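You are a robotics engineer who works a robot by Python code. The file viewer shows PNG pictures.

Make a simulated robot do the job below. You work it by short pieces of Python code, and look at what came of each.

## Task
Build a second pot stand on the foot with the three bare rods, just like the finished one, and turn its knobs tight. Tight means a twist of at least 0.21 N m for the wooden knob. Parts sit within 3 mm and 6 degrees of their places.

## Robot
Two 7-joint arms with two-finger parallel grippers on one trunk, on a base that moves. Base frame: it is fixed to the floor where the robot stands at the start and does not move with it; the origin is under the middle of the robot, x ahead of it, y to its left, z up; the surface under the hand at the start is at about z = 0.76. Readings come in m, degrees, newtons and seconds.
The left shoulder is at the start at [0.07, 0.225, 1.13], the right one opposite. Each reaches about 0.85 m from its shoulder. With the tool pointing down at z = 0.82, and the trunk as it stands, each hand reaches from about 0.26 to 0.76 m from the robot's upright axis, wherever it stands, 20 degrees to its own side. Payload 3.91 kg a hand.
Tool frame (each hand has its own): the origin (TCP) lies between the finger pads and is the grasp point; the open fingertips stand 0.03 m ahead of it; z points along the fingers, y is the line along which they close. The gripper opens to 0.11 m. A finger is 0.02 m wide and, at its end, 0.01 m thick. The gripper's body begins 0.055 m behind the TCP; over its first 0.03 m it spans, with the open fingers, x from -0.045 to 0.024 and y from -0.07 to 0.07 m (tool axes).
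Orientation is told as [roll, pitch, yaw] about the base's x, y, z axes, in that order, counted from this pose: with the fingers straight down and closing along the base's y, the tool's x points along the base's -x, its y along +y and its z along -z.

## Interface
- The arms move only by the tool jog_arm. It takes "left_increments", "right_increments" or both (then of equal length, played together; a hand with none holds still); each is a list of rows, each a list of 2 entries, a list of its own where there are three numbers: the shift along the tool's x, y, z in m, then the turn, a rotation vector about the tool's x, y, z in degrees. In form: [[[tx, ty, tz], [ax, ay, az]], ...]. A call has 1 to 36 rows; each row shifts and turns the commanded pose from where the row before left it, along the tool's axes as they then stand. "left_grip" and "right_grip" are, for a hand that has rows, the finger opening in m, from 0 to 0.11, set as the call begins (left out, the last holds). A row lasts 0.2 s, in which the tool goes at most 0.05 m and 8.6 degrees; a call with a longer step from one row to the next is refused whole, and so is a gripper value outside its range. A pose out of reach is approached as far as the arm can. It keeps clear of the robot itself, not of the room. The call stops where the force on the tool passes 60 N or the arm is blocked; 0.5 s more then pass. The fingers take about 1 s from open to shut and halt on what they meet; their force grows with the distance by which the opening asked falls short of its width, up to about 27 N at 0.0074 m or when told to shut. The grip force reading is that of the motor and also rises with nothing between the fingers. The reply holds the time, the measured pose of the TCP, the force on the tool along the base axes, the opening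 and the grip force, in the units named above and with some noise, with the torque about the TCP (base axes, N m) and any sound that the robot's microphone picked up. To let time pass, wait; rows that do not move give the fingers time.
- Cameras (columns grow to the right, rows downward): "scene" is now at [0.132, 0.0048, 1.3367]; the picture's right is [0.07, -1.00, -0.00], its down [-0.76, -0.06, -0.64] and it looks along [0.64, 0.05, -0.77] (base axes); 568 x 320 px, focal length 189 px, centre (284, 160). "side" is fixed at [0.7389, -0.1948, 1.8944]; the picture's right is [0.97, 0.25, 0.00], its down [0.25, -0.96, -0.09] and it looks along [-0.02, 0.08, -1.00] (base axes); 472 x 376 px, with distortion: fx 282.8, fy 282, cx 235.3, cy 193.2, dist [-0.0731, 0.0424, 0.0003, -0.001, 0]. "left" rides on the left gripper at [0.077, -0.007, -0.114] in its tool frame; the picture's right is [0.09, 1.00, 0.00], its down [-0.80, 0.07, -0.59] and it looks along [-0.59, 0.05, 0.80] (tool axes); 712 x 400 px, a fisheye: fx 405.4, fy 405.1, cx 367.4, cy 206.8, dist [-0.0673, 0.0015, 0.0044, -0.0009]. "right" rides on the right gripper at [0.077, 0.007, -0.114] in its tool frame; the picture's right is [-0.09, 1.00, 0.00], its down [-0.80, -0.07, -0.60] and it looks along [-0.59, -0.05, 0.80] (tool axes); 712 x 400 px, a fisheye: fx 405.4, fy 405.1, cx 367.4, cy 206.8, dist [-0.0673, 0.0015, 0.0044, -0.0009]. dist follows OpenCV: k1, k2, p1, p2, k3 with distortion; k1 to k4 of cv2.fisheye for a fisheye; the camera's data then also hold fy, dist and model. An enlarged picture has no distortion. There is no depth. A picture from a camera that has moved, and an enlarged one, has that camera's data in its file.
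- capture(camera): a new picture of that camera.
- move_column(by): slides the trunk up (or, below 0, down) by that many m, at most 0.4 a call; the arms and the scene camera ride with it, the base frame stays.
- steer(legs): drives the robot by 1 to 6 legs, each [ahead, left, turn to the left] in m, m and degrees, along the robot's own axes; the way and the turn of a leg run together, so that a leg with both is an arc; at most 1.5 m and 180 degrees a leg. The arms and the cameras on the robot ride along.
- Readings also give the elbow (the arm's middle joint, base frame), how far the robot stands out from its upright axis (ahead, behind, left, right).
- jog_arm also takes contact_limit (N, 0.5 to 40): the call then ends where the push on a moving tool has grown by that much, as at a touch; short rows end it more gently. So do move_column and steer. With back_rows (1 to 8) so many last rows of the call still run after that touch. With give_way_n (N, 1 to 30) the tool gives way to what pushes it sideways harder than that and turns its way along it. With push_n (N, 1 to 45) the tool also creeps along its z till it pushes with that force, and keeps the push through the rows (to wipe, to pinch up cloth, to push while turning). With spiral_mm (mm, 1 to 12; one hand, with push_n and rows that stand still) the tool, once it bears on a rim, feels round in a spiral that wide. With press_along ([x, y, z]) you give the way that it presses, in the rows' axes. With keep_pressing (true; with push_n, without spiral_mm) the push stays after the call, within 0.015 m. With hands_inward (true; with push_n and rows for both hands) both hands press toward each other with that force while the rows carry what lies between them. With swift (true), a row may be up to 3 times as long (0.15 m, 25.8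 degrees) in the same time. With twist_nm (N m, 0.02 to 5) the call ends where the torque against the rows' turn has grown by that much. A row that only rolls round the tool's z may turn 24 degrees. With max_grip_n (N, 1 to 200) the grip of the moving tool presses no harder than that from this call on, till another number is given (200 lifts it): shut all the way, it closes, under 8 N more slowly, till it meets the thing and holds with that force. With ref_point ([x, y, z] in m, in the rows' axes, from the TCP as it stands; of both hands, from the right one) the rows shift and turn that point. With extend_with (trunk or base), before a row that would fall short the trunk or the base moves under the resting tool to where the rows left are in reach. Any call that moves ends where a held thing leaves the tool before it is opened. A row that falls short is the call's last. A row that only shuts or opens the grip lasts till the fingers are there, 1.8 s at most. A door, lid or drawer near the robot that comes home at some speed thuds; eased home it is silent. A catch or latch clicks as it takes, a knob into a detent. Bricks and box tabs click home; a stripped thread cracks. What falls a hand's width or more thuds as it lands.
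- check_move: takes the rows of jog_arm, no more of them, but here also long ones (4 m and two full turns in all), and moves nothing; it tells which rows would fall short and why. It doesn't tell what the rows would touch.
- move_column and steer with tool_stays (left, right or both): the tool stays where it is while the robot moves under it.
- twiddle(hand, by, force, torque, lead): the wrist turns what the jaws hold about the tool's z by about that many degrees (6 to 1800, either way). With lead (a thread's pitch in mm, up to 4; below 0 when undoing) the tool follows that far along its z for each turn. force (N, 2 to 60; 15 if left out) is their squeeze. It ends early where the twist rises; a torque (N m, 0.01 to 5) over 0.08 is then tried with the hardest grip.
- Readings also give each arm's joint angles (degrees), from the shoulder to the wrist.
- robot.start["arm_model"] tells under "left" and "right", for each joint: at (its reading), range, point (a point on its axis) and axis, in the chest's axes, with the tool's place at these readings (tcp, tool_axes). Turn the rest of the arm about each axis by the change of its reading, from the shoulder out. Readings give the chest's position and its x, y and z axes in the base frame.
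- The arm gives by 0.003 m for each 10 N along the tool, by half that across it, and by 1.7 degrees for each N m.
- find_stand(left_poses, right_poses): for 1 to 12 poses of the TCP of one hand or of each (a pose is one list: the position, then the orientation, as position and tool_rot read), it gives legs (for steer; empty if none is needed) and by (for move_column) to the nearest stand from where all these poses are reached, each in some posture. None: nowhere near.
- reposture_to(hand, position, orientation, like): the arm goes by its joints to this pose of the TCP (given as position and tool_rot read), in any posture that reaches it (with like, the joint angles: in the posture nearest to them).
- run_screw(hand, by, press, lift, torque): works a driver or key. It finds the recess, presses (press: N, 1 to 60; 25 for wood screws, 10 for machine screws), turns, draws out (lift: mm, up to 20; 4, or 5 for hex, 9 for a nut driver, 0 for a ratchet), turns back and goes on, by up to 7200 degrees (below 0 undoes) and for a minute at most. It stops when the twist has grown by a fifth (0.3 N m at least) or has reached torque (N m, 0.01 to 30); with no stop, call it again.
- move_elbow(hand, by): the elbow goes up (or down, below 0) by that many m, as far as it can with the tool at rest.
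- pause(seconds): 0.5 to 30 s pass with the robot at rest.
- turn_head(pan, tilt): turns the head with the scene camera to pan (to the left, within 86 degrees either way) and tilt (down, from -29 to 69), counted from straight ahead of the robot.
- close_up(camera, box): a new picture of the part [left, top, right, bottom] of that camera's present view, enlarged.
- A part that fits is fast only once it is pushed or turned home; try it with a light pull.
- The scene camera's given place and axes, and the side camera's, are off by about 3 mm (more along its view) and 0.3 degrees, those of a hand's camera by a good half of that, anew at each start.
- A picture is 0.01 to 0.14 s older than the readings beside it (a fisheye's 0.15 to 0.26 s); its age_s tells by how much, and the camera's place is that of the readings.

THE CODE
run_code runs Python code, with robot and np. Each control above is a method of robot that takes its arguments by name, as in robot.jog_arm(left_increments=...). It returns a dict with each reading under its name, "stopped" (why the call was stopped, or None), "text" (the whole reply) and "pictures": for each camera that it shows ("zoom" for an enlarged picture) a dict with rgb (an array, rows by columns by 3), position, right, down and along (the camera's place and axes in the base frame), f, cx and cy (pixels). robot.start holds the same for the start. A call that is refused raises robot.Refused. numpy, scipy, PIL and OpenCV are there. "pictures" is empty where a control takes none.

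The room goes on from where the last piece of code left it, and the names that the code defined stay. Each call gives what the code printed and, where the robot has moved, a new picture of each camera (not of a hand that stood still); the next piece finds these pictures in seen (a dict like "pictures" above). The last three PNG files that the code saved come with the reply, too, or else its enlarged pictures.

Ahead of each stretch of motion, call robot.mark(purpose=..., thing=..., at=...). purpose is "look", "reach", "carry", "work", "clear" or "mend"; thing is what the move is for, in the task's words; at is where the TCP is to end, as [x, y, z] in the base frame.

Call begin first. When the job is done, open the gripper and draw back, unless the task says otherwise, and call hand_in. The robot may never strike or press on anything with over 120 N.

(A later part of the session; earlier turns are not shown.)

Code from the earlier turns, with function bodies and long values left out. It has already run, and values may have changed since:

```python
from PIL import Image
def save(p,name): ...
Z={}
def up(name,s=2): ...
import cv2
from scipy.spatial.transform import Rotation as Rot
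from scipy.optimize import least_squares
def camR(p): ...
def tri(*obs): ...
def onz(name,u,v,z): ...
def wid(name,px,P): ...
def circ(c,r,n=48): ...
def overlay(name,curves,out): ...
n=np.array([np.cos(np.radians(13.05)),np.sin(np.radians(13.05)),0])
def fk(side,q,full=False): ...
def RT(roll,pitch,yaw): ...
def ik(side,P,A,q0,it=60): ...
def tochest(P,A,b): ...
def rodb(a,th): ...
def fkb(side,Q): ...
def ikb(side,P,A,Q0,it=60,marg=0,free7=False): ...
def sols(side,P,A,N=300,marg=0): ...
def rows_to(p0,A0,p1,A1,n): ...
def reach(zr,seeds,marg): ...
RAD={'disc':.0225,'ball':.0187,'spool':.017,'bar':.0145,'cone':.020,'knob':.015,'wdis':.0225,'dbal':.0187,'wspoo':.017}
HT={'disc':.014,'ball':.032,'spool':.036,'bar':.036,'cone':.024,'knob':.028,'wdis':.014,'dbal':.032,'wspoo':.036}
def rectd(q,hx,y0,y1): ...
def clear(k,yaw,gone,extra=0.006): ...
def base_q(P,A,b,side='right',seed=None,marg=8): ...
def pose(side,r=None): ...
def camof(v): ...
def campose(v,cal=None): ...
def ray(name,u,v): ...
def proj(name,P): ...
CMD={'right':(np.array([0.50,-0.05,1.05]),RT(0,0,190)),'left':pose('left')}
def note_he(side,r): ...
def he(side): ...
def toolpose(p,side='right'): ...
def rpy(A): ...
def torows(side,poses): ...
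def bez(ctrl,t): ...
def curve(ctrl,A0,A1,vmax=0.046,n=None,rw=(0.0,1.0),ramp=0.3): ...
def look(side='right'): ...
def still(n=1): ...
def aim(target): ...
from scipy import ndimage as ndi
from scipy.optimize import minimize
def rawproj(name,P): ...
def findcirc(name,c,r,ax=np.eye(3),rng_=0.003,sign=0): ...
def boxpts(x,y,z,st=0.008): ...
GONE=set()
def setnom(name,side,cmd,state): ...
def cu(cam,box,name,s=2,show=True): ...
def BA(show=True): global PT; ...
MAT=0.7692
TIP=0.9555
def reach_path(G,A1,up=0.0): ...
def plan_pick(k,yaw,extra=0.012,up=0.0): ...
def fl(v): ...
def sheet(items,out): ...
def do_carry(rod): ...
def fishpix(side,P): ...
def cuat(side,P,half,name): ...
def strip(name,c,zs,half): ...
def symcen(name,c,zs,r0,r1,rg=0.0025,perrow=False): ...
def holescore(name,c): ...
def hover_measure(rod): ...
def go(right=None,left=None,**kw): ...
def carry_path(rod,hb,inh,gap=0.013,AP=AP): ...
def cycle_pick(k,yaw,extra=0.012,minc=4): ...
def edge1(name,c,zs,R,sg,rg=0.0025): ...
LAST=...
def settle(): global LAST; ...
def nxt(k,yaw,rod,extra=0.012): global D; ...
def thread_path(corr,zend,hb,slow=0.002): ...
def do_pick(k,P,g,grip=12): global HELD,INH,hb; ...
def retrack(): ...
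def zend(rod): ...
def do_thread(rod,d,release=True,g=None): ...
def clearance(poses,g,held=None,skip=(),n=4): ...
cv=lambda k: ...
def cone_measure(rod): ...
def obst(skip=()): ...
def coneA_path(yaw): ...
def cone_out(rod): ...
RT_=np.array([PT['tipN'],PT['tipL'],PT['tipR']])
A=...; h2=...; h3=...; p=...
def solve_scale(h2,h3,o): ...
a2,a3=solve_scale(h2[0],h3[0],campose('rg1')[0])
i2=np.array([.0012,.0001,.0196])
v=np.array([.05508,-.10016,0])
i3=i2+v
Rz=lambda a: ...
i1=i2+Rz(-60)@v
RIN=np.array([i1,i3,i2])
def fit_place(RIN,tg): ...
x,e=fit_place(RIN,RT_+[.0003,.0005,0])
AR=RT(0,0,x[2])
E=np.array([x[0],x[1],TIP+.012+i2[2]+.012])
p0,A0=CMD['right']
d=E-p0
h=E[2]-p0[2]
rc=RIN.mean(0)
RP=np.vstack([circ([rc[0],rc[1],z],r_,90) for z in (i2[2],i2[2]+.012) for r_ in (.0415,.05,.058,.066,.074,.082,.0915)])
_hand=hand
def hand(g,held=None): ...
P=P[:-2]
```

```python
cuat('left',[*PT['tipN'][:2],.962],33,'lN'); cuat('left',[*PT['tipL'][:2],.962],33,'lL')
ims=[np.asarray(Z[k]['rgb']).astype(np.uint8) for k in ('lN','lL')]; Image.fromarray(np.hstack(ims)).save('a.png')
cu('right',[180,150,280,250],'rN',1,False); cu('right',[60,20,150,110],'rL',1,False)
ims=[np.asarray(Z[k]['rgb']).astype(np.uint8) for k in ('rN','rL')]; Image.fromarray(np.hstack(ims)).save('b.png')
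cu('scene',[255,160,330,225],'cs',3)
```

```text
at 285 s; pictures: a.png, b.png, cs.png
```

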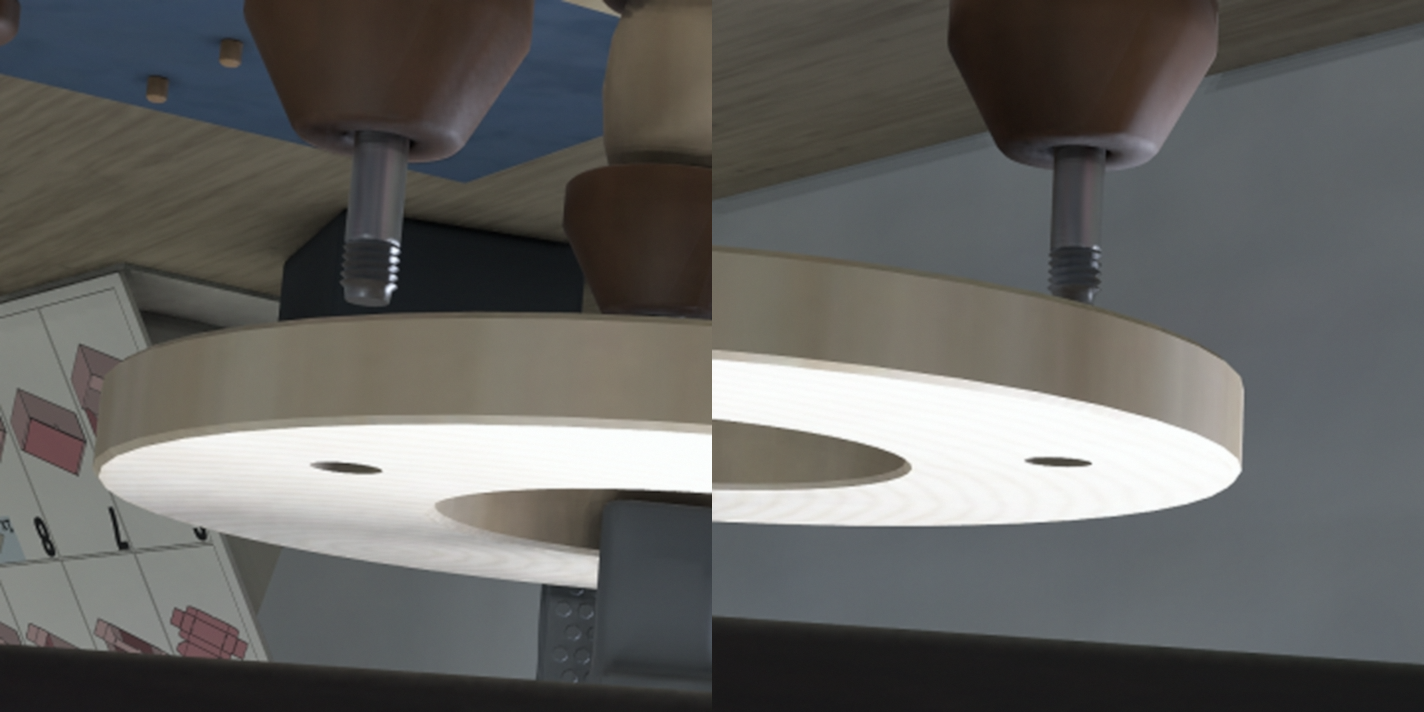

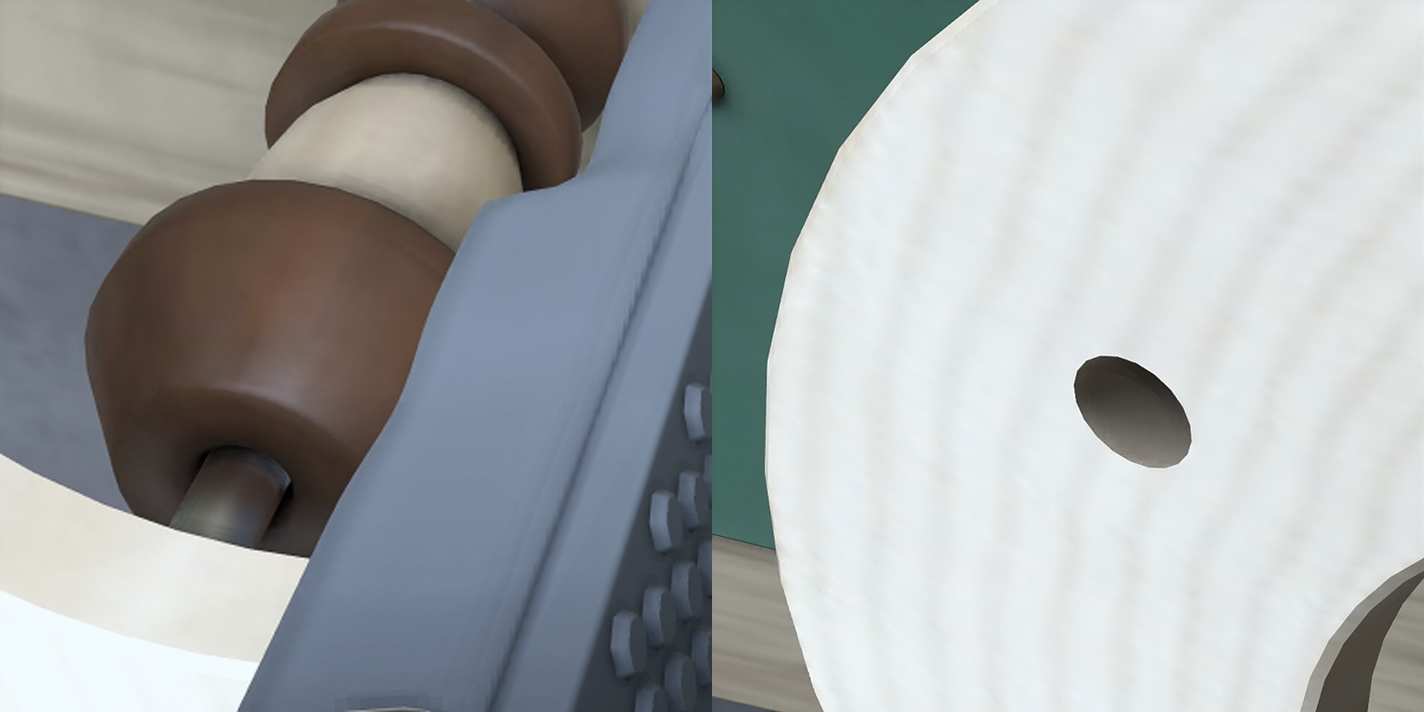

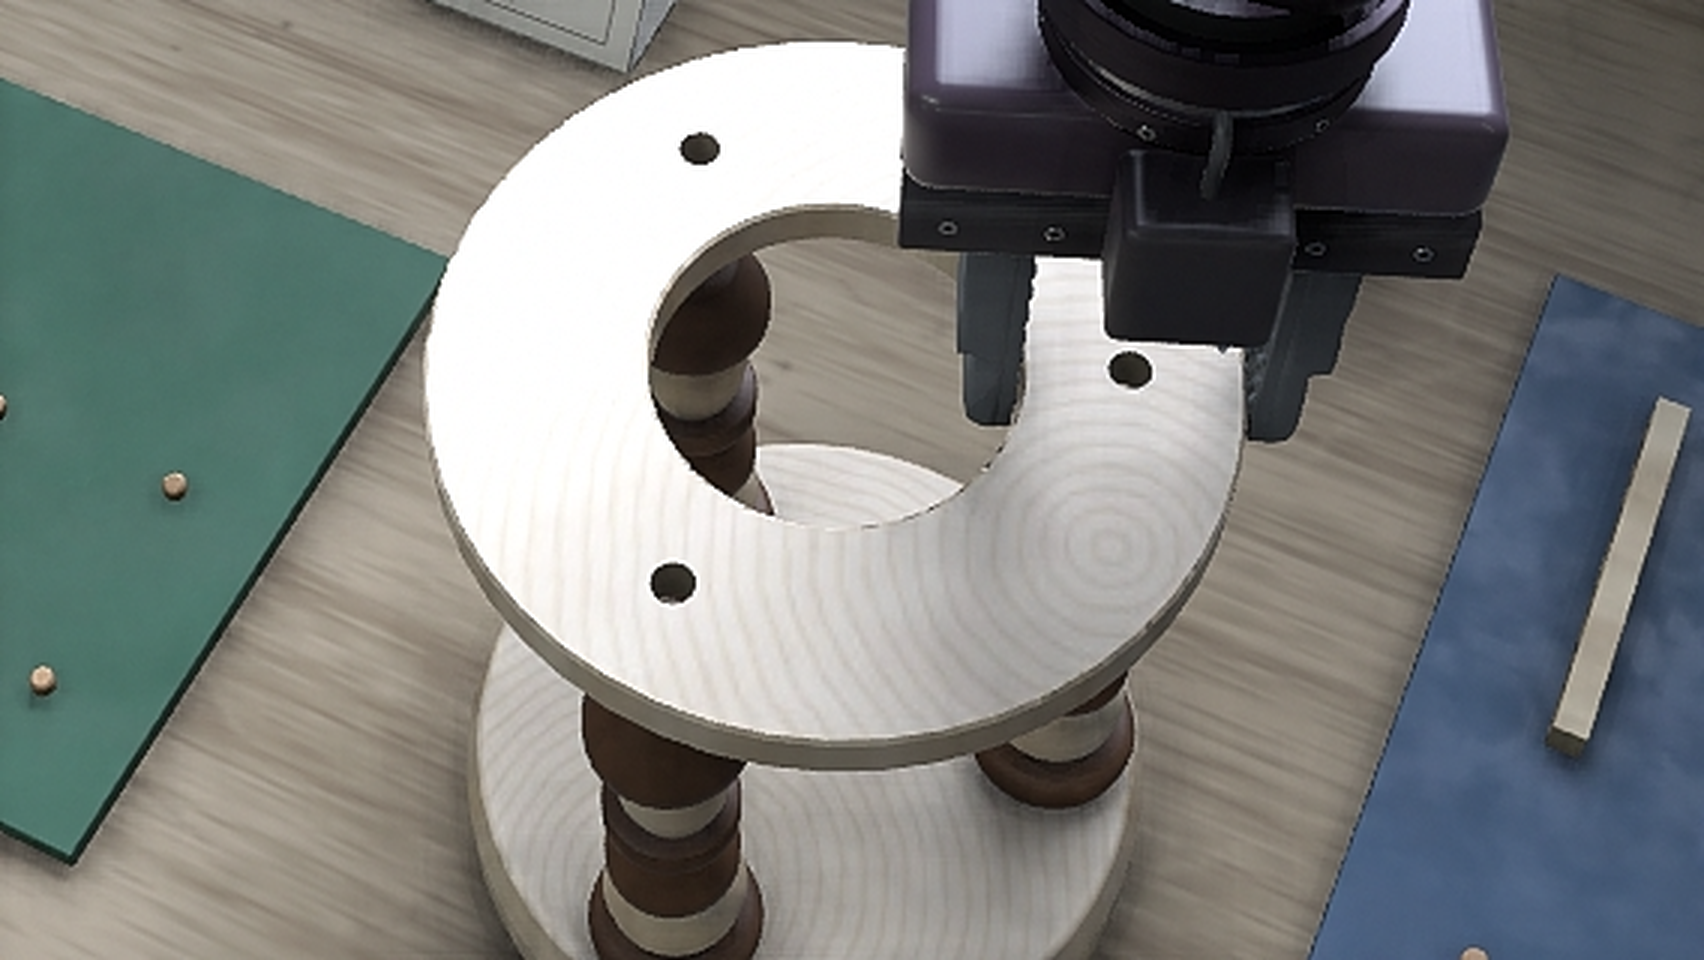

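```python
TC=RT_.mean(0); HL={k:np.array([*(PT['tip'+k][:2]-TC[:2]),0]) for k in 'NLR'}
pts=[('N','lN',346.5,467.5,.1),('L','lL',346.5,461.5,.1),('L','rL',421,412,.15),('R','rr',1193,884,.15),('N','cs',673,582,.25),('L','cs',700,148,.25),('R','cs',1130,370,.25)]
axs=[('N','lN',367,300,.1),('N','lN',381,145,.1),('L','lL',367,155,.1),('L','lL',363,260,.1),('N','rN',216,536,.2),('N','rN',243,470,.25),('N','cs',664.5,735,.7),('N','cs',676,915,.7),('R','cs',1055,745,.7)]
fix=[(PT['tipN'],'lN',367,300,.1)]
cams=['right','left','scene']; pri=np.array([[.001]*3+[.003]*3,[.0007]*3+[.002]*3,[.003]*3+[.005]*3])
def rayd(nm,u,v,C):
    o,d=ray(nm,u,v); c=C[cams.index(camof(nm))]; return o+c[:3],Rot.from_rotvec(c[3:]).apply(d)
def hole(x,k): return np.array([TC[0],TC[1],0])+x[:3]+Rot.from_rotvec(x[3:6]).apply(HL[k])
def res(x):
    C=x[6:].reshape(3,6); R_=[]
    for k,nm,u,v,s in pts:
        o,d=rayd(nm,u,v,C); w=hole(x,k)-o; R_+=list((w-(w@d)*d)/(s*1e-3))
    for X,nm,u,v,s in fix:
        o,d=rayd(nm,u,v,C); w=X-o; R_+=list((w-(w@d)*d)/(s*1e-3))
    for k,nm,u,v,s in axs:
        o,d=rayd(nm,u,v,C); nn=np.array([-d[1],d[0],0]); nn/=np.linalg.norm(nn); R_.append((PT['tip'+k]-o)@nn/(s*1e-3))
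    return np.r_[R_,(C/pri).ravel()]
x0=np.zeros(24); x0[2]=.9795; s=least_squares(res,x0,x_scale=1e-3); sd=np.sqrt(np.diag(np.linalg.inv(s.jac.T@s.jac)))
print('ring centre off mm',(s.x[:2]*1e3).round(2),'z',s.x[2].round(4),'rot deg',np.degrees(s.x[3:6]).round(2),'sd',(sd[:3]*1e3).round(2),np.degrees(sd[3:6]).round(2),'chi',np.round(s.fun[:33],1))
for k in 'NLR': print(k,((hole(s.x,k)-PT['tip'+k])*1e3).round(2))
print((s.x[6:].reshape(3,6)*[1e3,1e3,1e3,57.3,57.3,57.3]).round(2)); RF=s.x.copy()
```

```text
ring centre off mm [ 0.1  -1.43] z 0.9788 rot deg [ 0.32  0.05 -0.15] sd [0.24 0.2  0.26] [0.26 0.22 0.16] chi [-0.2 -0.2  0.   0.4  0.5 -0.1 -0.2 -0.1  0.1  0.2 -0.3 -0.  -0.6  0.3 -0.1 -0.1  0.2  0.1  0.3 -0.7  0.  -0.1 -0.1  0.1 -0.1  0.1  0.1 -0.4 -1.3  1.3 -2.4 -0.4  2.6]
N [ 0.08 -1.26 23.35]
L [ 0.25 -1.5  23.69]
R [-0.04 -1.53 23.03]
[[-0.   -1.39  0.32 -0.08  0.01  0.05]
 [-0.38  0.3   0.38 -0.07 -0.01  0.02]
 [ 0.23 -3.21 -1.26  0.25  0.03  0.1 ]]
at 285 s; pictures: none, as the robot has not moved
```

```python
p0,A0=CMD['right']; A1=Rz(0.15)@A0
dzs=[.004,.0075,.0095,.011,.0125,.014,.016,.019,.023,.027,.030,.032,.0333]
P=[(p0+[0,.0014,-d],A1) for d in dzs]
r=go(P,contact_limit=6); print(r['right_wrist_torque'])
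cu('left',[250,130,480,250],'lr',2); cu('right',[40,0,460,270],'rr',1)
```

```text
t 288.5 right err [ 0.7 -3.2  1.6] pos [0.5496 0.0946 0.9674] [  -0.16   -0.14 -145.17] F [-0.2, 0.1, 1.0] gap 0.0512 26.5 q [  98.   19. -114.   93.  -68.    7.  -17.]
[0.07, 0.01, -0.02]
at 289 s; pictures: scene, right, side, lr.png, rr.png
```

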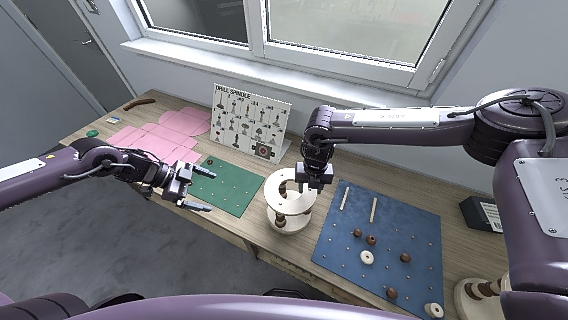

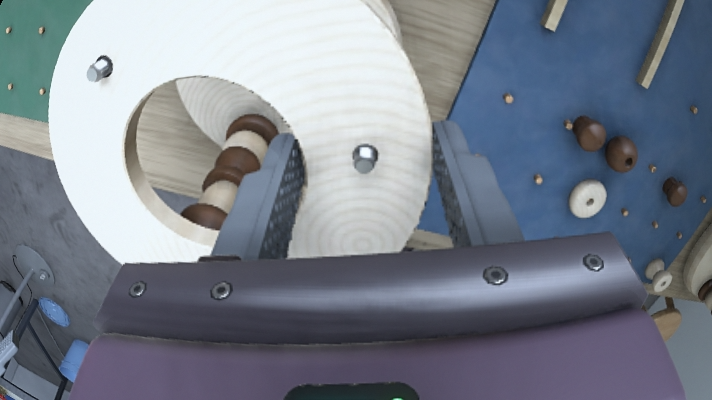

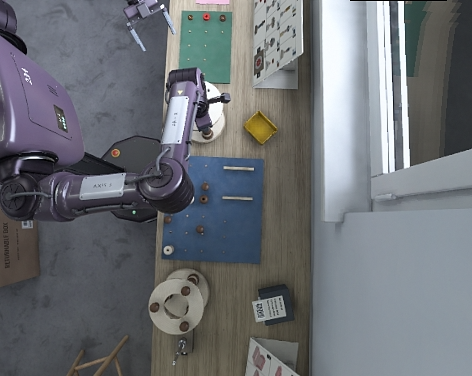

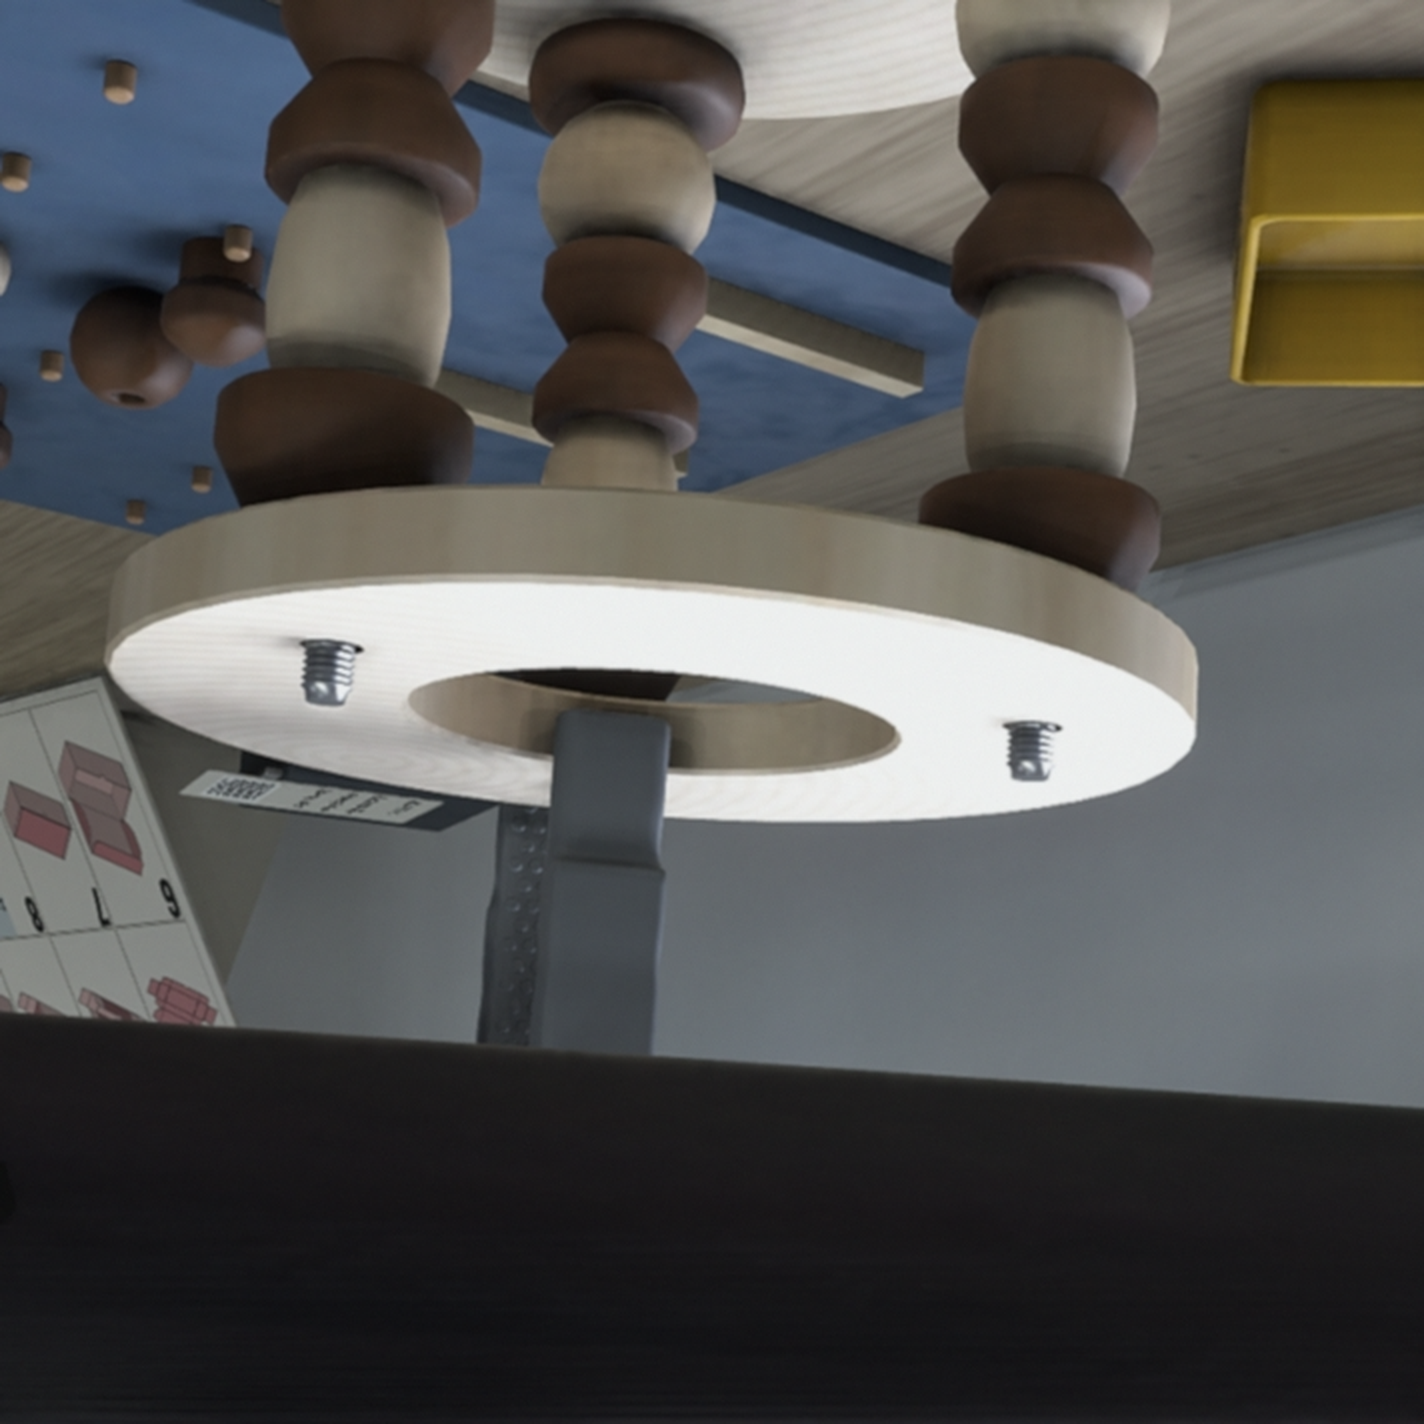

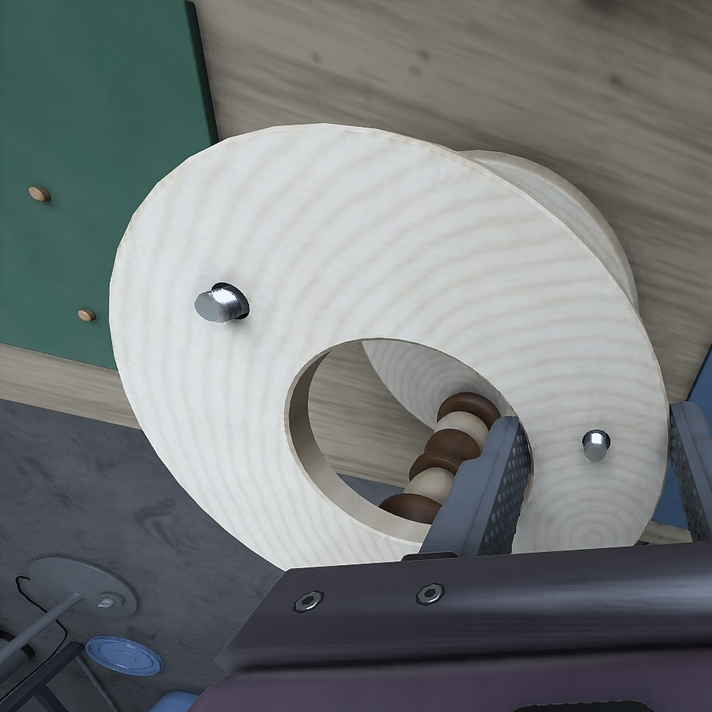

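```python
robot.mark(purpose='clear',thing='top ring',at=fl(CMD['right'][0]))
r=go(still(),right_grip=0.064); retrack()
cuat('left',[*PT['tipN'][:2],.950],14,'lN'); 
up('lN',2); print(Z['lN']['f'],1/wid('lN',1,PT['tipN']))
cu('right',[545,95,705,225],'rk',2)
cu('left',[175,70,315,180],'lk',2)
for k in ('knobA','knobB','knobC'): print(k,PT[k].round(4),proj('rk',PT[k]).round(0),proj('lk',PT[k]).round(0))
```

```text
t 289.3 right err [ 0.  -0.  -1.7] pos [0.5489 0.0978 0.9641] [  -0.17   -0.06 -145.22] F [-0.4, -0.7, 0.1] gap 0.0641 0.0 q [  98.   19. -114.   93.  -68.    7.  -17.]
  > left_mean force : [0.38, 0.11, 0.18]
  > right_mean force : [-0.25, -0.2, 2.19]
retrack [ 0.   -0.72 -0.11]
2656.1 7.2021431544687635
knobA [ 0.4849 -0.2724  0.786 ] [[ 372. 1364.]] [[231. 760.]]
knobB [ 0.6169 -0.2755  0.786 ] [[949. 965.]] [[792. 944.]]
knobC [ 0.5945 -0.1095  0.786 ] [[282. 674.]] [[1144.  769.]]
at 289 s; pictures: scene, right, side, lN.png, rk.png, lk.png
```

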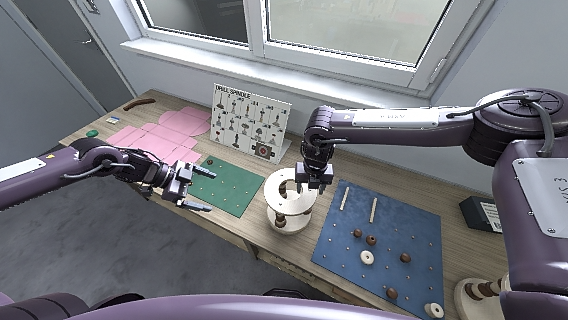

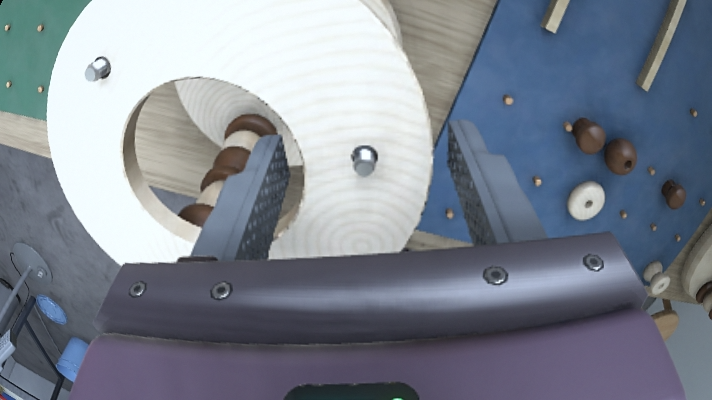

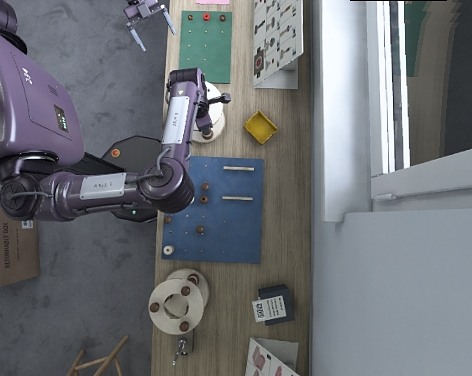

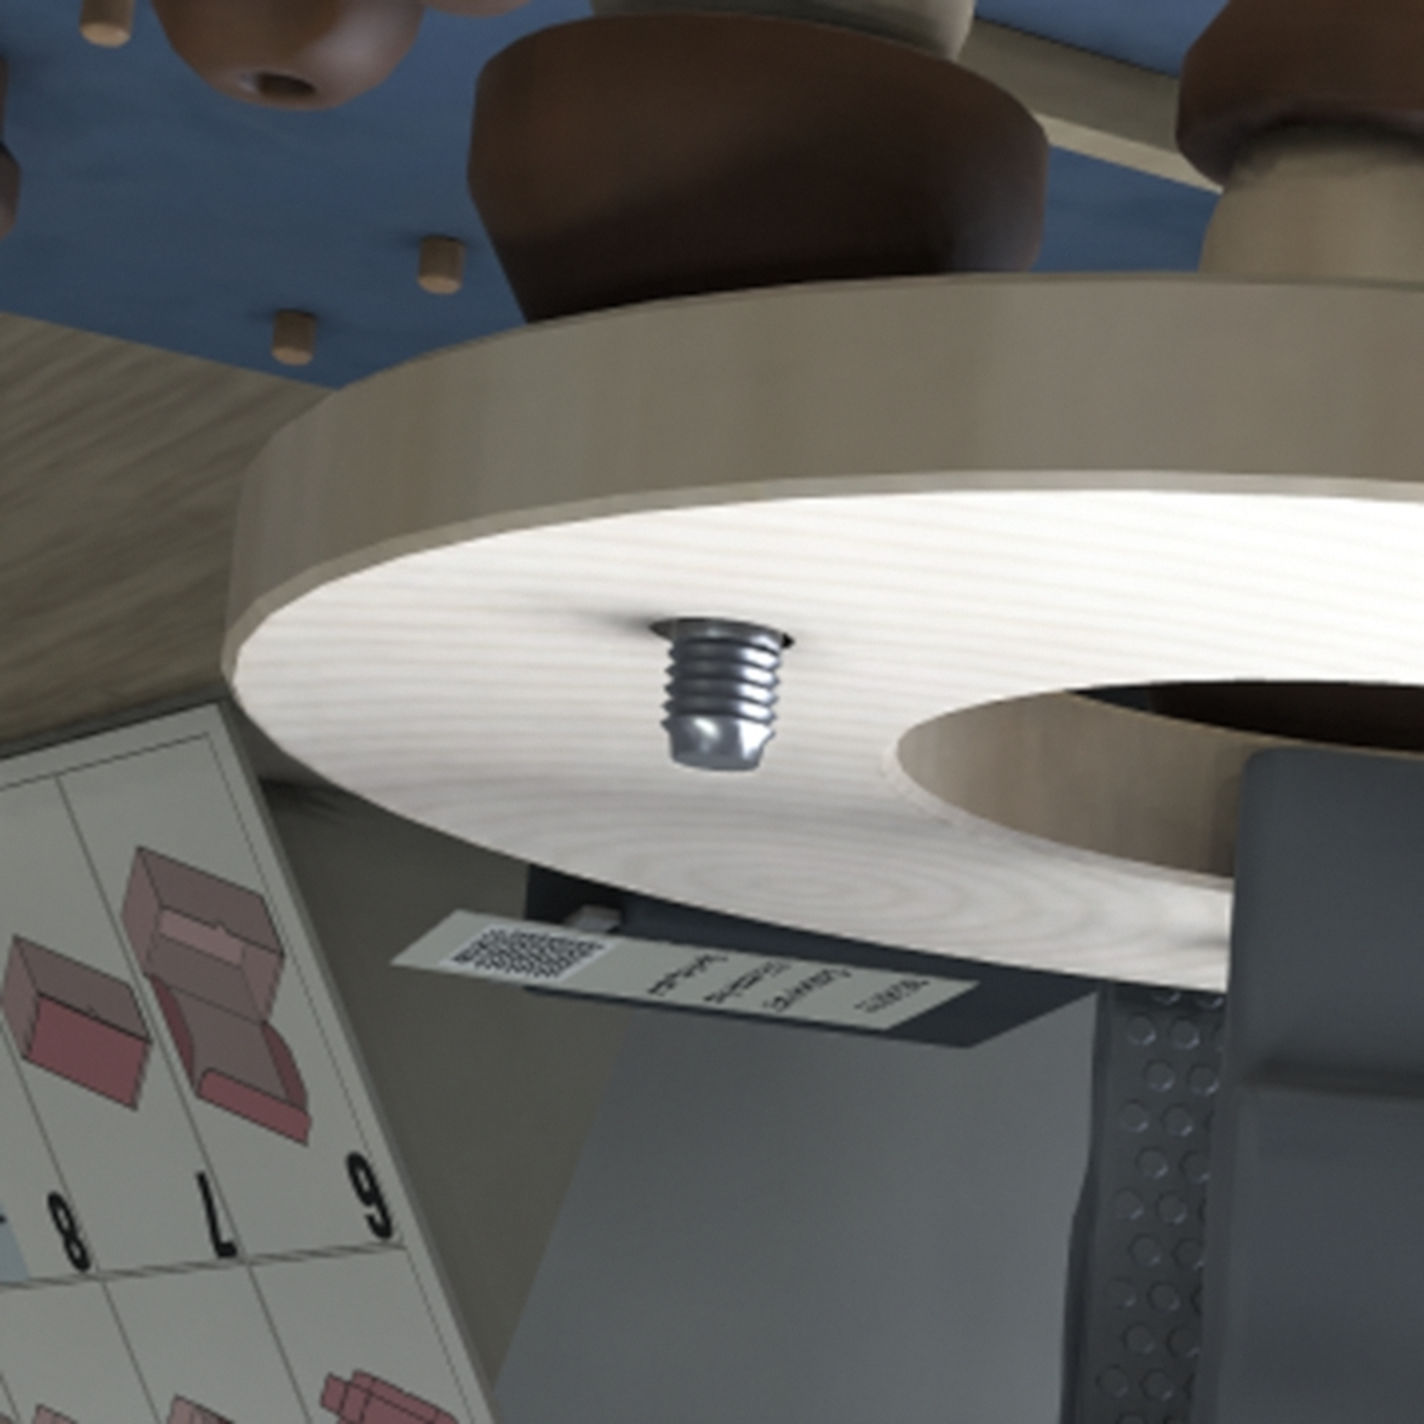

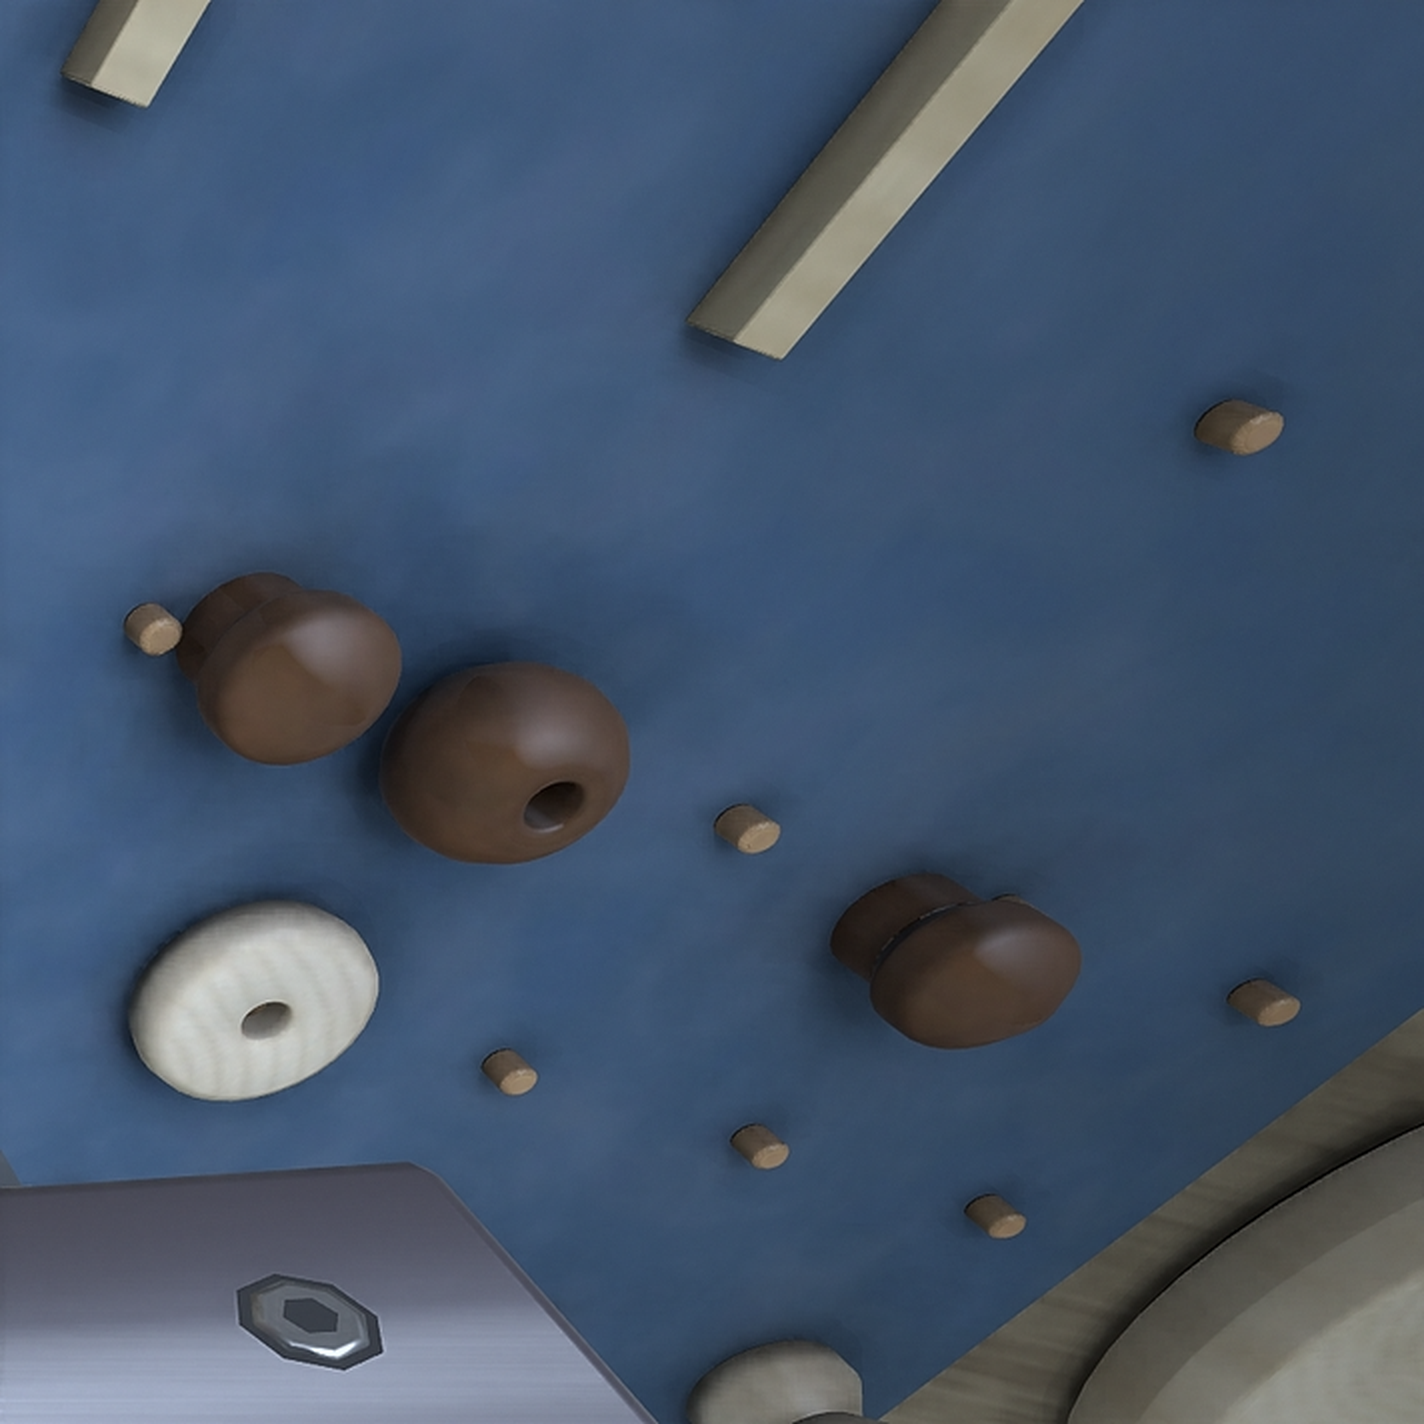

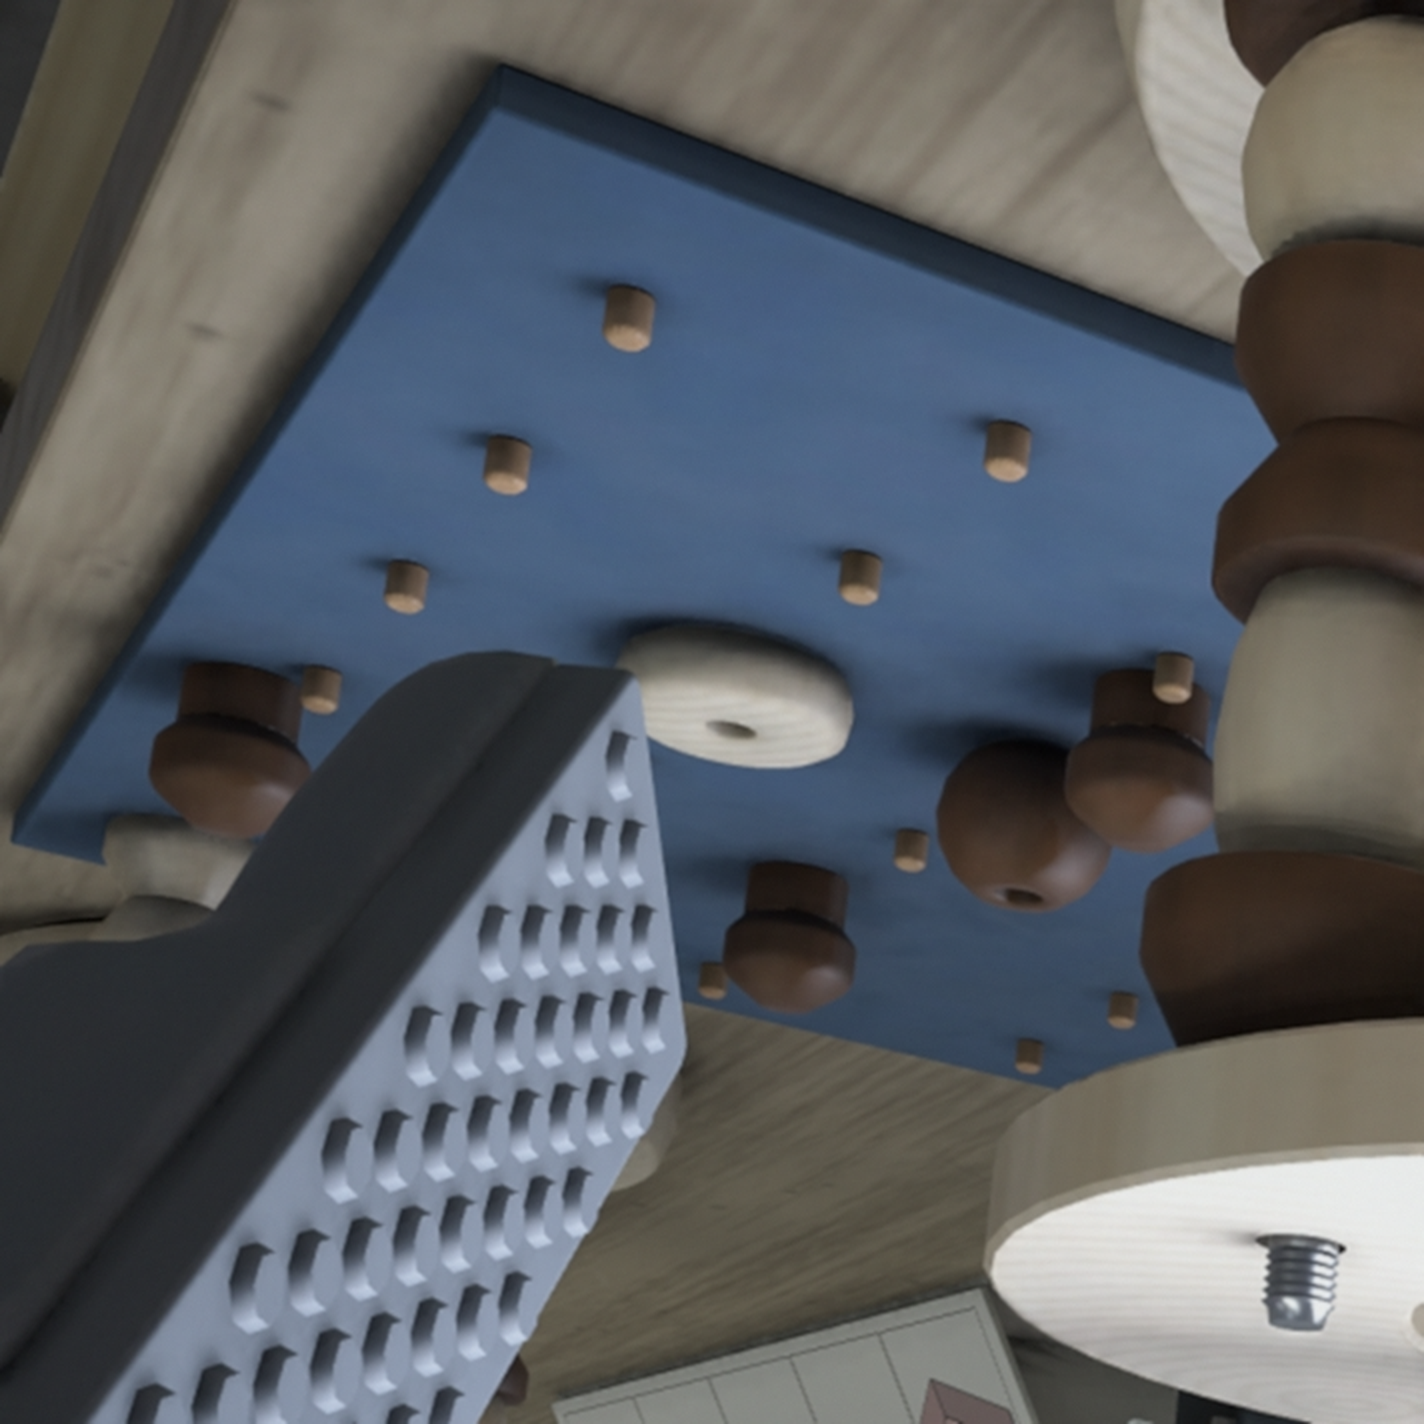

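```python
for k in ('knobA','knobB','knobC'):
    o=[]
    for nm in ('s1','s4','r2','r1','r5'):
        uv=rawproj(nm,PT[k])[0]
        if 20<uv[0]<Z[nm]['rgb'].shape[1]-20 and 20<uv[1]<Z[nm]['rgb'].shape[0]-20:
            c,rr,q=findcirc(nm,PT[k]*[1,1,0]+[0,0,.7875],.015,np.eye(3),.003); o.append((nm,c[:2].round(4),round(rr*1e3,1),round(q,2)))
    print(k,o)
# profile from the side view
ss=np.arange(-.022,.022,.0001); zs_=np.arange(.805,.762,-.0001); outs=[]
for k in ('knobB','knobC'):
    c=PT[k]; o=campose('lk')[0]; w=c[:2]-o[:2]; w/=np.linalg.norm(w); u=np.array([w[1],-w[0],0])
    Pp=np.array([c[0],c[1],0])+ss[None,:,None]*u+zs_[:,None,None]*[0,0,1]; uv=rawproj('lk',Pp.reshape(-1,3))
    im=np.asarray(Z['lk']['rgb']).astype(float); S=np.stack([ndi.map_coordinates(im[...,j],[uv[:,1]-.5,uv[:,0]-.5],order=3) for j in range(3)],-1).reshape(len(zs_),len(ss),3)
    S=np.clip(S*1.6,0,255).astype(np.uint8)
    for h in range(0,35,5): S[int((.805-MAT-h/1000)/.0001),::4]=[255,255,0]
    for s_ in (-15,-11.5,0,11.5,15): S[::4,int((s_/1000+.022)/.0001)]=[0,255,0]
    outs.append(S)
Image.fromarray(np.hstack(outs)).resize((1320,645)).save('k.png')
```

```text
knobA [('s1', array([ 0.483 , -0.2737]), np.float64(14.9), np.float64(0.15)), ('s4', array([ 0.4834, -0.2714]), np.float64(14.7), np.float64(0.15)), ('r1', array([ 0.4875, -0.2716]), np.float64(15.3), np.float64(0.18)), ('r5', array([ 0.4849, -0.2764]), np.float64(15.0), np.float64(0.22))]
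knobB [('s1', array([ 0.6159, -0.2771]), np.float64(14.7), np.float64(0.13)), ('s4', array([ 0.6204, -0.2777]), np.float64(14.7), np.float64(0.12)), ('r2', array([ 0.6188, -0.276 ]), np.float64(14.7), np.float64(0.18)), ('r1', array([ 0.614 , -0.2751]), np.float64(14.7), np.float64(0.18)), ('r5', array([ 0.6184, -0.2755]), np.float64(14.9), np.float64(0.15))]
knobC [('s1', array([ 0.5929, -0.1096]), np.float64(15.0), np.float64(0.14)), ('s4', array([ 0.594 , -0.1079]), np.float64(14.7), np.float64(0.15)), ('r2', array([ 0.5961, -0.1065]), np.float64(14.7), np.float64(0.18)), ('r1', array([ 0.5916, -0.111 ]), np.float64(15.2), np.float64(0.18)), ('r5', array([ 0.5966, -0.1116]), np.float64(14.7), np.float64(0.17))]
at 289 s; pictures: k.png
```

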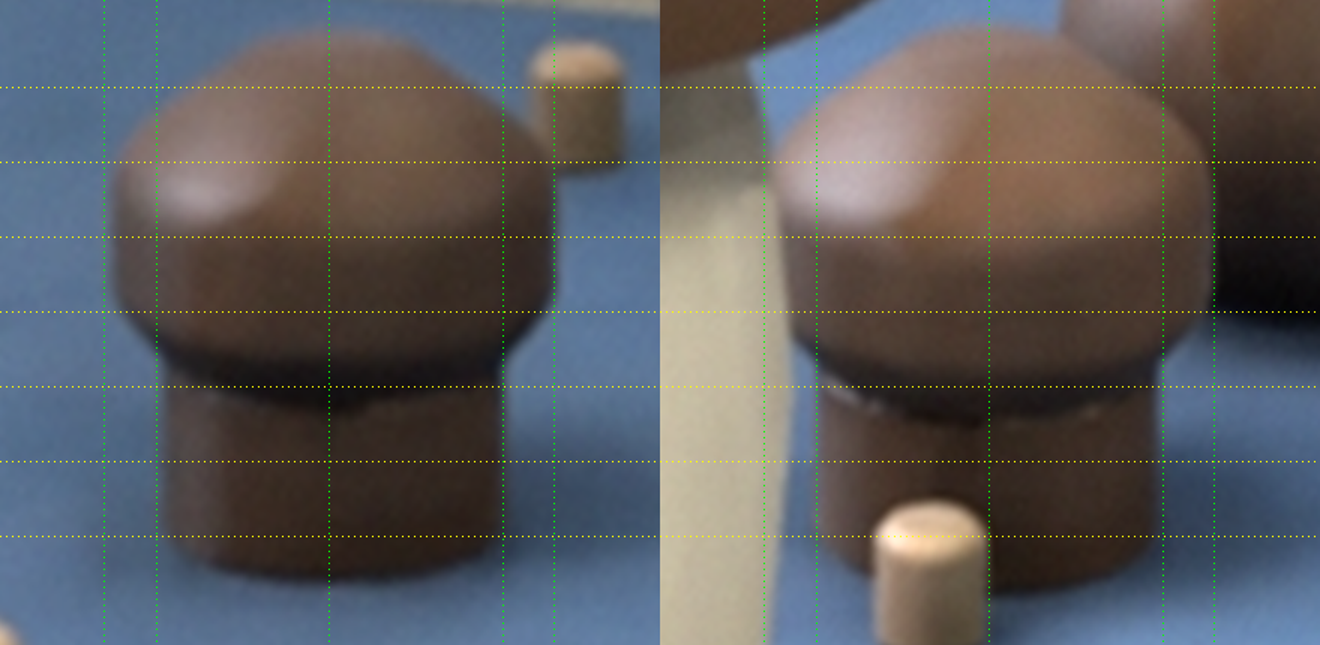

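```python
HT['knob']=.033; RAD['knob']=.015
KH=[(.0115,.0135),(.0148,.017),(.0148,.024),(.0125,.0265),(.0045,.0322),(.001,.033)]; KN=[(.0115,0),(.0115,.0135)]
def knobmask(name,c,A=np.eye(3)):
    h,w=Z[name]['rgb'].shape[:2]; M=np.zeros((h,w),np.uint8)
    for prof in (KH,KN):
        Pp=np.vstack([c+circ([0,0,z],r_,40)@A.T for r_,z in prof]); uv=((rawproj(name,Pp)-.5)*16).astype(np.int32)
        cv2.fillConvexPoly(M,cv2.convexHull(uv),255,cv2.LINE_AA,4)
    return M
def fitknob(name,c,free_z=False):
    im=np.asarray(Z[name]['rgb']).astype(float); f=(im[...,0]-im[...,2])/(im.sum(2)+20); br=np.clip((f-.0)/.04,-1,1)*(im.mean(2)<170)-1.0*(im.mean(2)>=170)
    sc=lambda x:-(knobmask(name,c+np.r_[x[:2],x[2] if free_z else 0]*1e-3)/255.*br).sum()
    nn=3 if free_z else 2; s=minimize(sc,np.zeros(nn),method='Nelder-Mead',options={'initial_simplex':np.r_[np.zeros((1,nn)),1.5*np.eye(nn)],'xatol':.03,'fatol':1})
    return c+np.r_[s.x[:2],s.x[2] if free_z else 0]*1e-3
def knobcurves(c): return [(circ(c+[0,0,z],r_),'lime') for r_,z in ((.0115,0),(.0148,.017),(.0148,.024))]
for k in ('knobA','knobB','knobC'):
    o=[]
    for nm in ('s1','r2','r1','r5','rk'):
        uv=rawproj(nm,PT[k])[0]
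        if 20<uv[0]<Z[nm]['rgb'].shape[1]-20 and 20<uv[1]<Z[nm]['rgb'].shape[0]-20 and not (k=='knobC' and nm=='r1') and not (k=='knobA' and nm=='rk'): o.append(fitknob(nm,PT[k]*[1,1,0]+[0,0,MAT])[:2])
    print(k,np.round(o,4).tolist()); PT[k]=np.r_[np.median(o,0),.786]
KON=set()
def obst(skip=()):
    O=[('foot',.5111,.150,.093,.792),('standring',.5111,.1501,.092,.947)]
    for k in PT:
        if k[:-1] in RAD and k not in GONE: O.append((k,PT[k][0],PT[k][1],RAD[k[:-1]],MAT+HT[k[:-1]]+.001))
    for k in 'NLR': O.append(('rod'+k,*PT['tip'+k][:2],.004,TIP) if k not in KON else ('knob@'+k,*PT['tip'+k][:2],.015,.98))
    for a,b in ((onz('rk',110,95,.785),.13),(onz('rk',755,350,.785),.13)):
        O+=[('strip',*(a+n*s_)[:2],.006,.786) for s_ in np.arange(0,b,.008)]
    return [o for o in O if o[0] not in skip]
def knob_reach(k,yaw):
    G=np.array([*PT[k][:2],MAT+.042]); p0,A0=CMD['right']; d=G-p0; d[2]=0; z=p0[2]
    P=curve([p0,p0+[0,0,.06],p0+[0,0,.09],p0*[1,1,0]+0.7*d+[0,0,z+.08],[*G[:2],G[2]+.17],[*G[:2],G[2]+.10],G],A0,RT(0,0,yaw),rw=(.15,.85),ramp=.36)
    cl=clearance(P,.044,None,(k,),6); t=robot.check_move(right_increments=torows('right',P))['text']; print(len(P),cl,t); return P,cl,t
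P,cl,t=knob_reach('knobB',235)
```

```text
knobA [[0.4837, -0.2727], [0.4872, -0.2714], [0.485, -0.2738]]
knobB [[0.6177, -0.276], [0.6195, -0.2746], [0.6204, -0.2754], [0.6184, -0.2765], [0.6179, -0.2782]]
knobC [[0.5948, -0.109], [0.596, -0.1073], [0.5961, -0.1097], [0.5952, -0.1101]]
17 [('standring', 0), ('rodR', 17), ('dball', 68), ('wdisc', 71), ('rodL', 72), ('rodN', 72)] every row is in reach
at 289 s; pictures: scene, side
```

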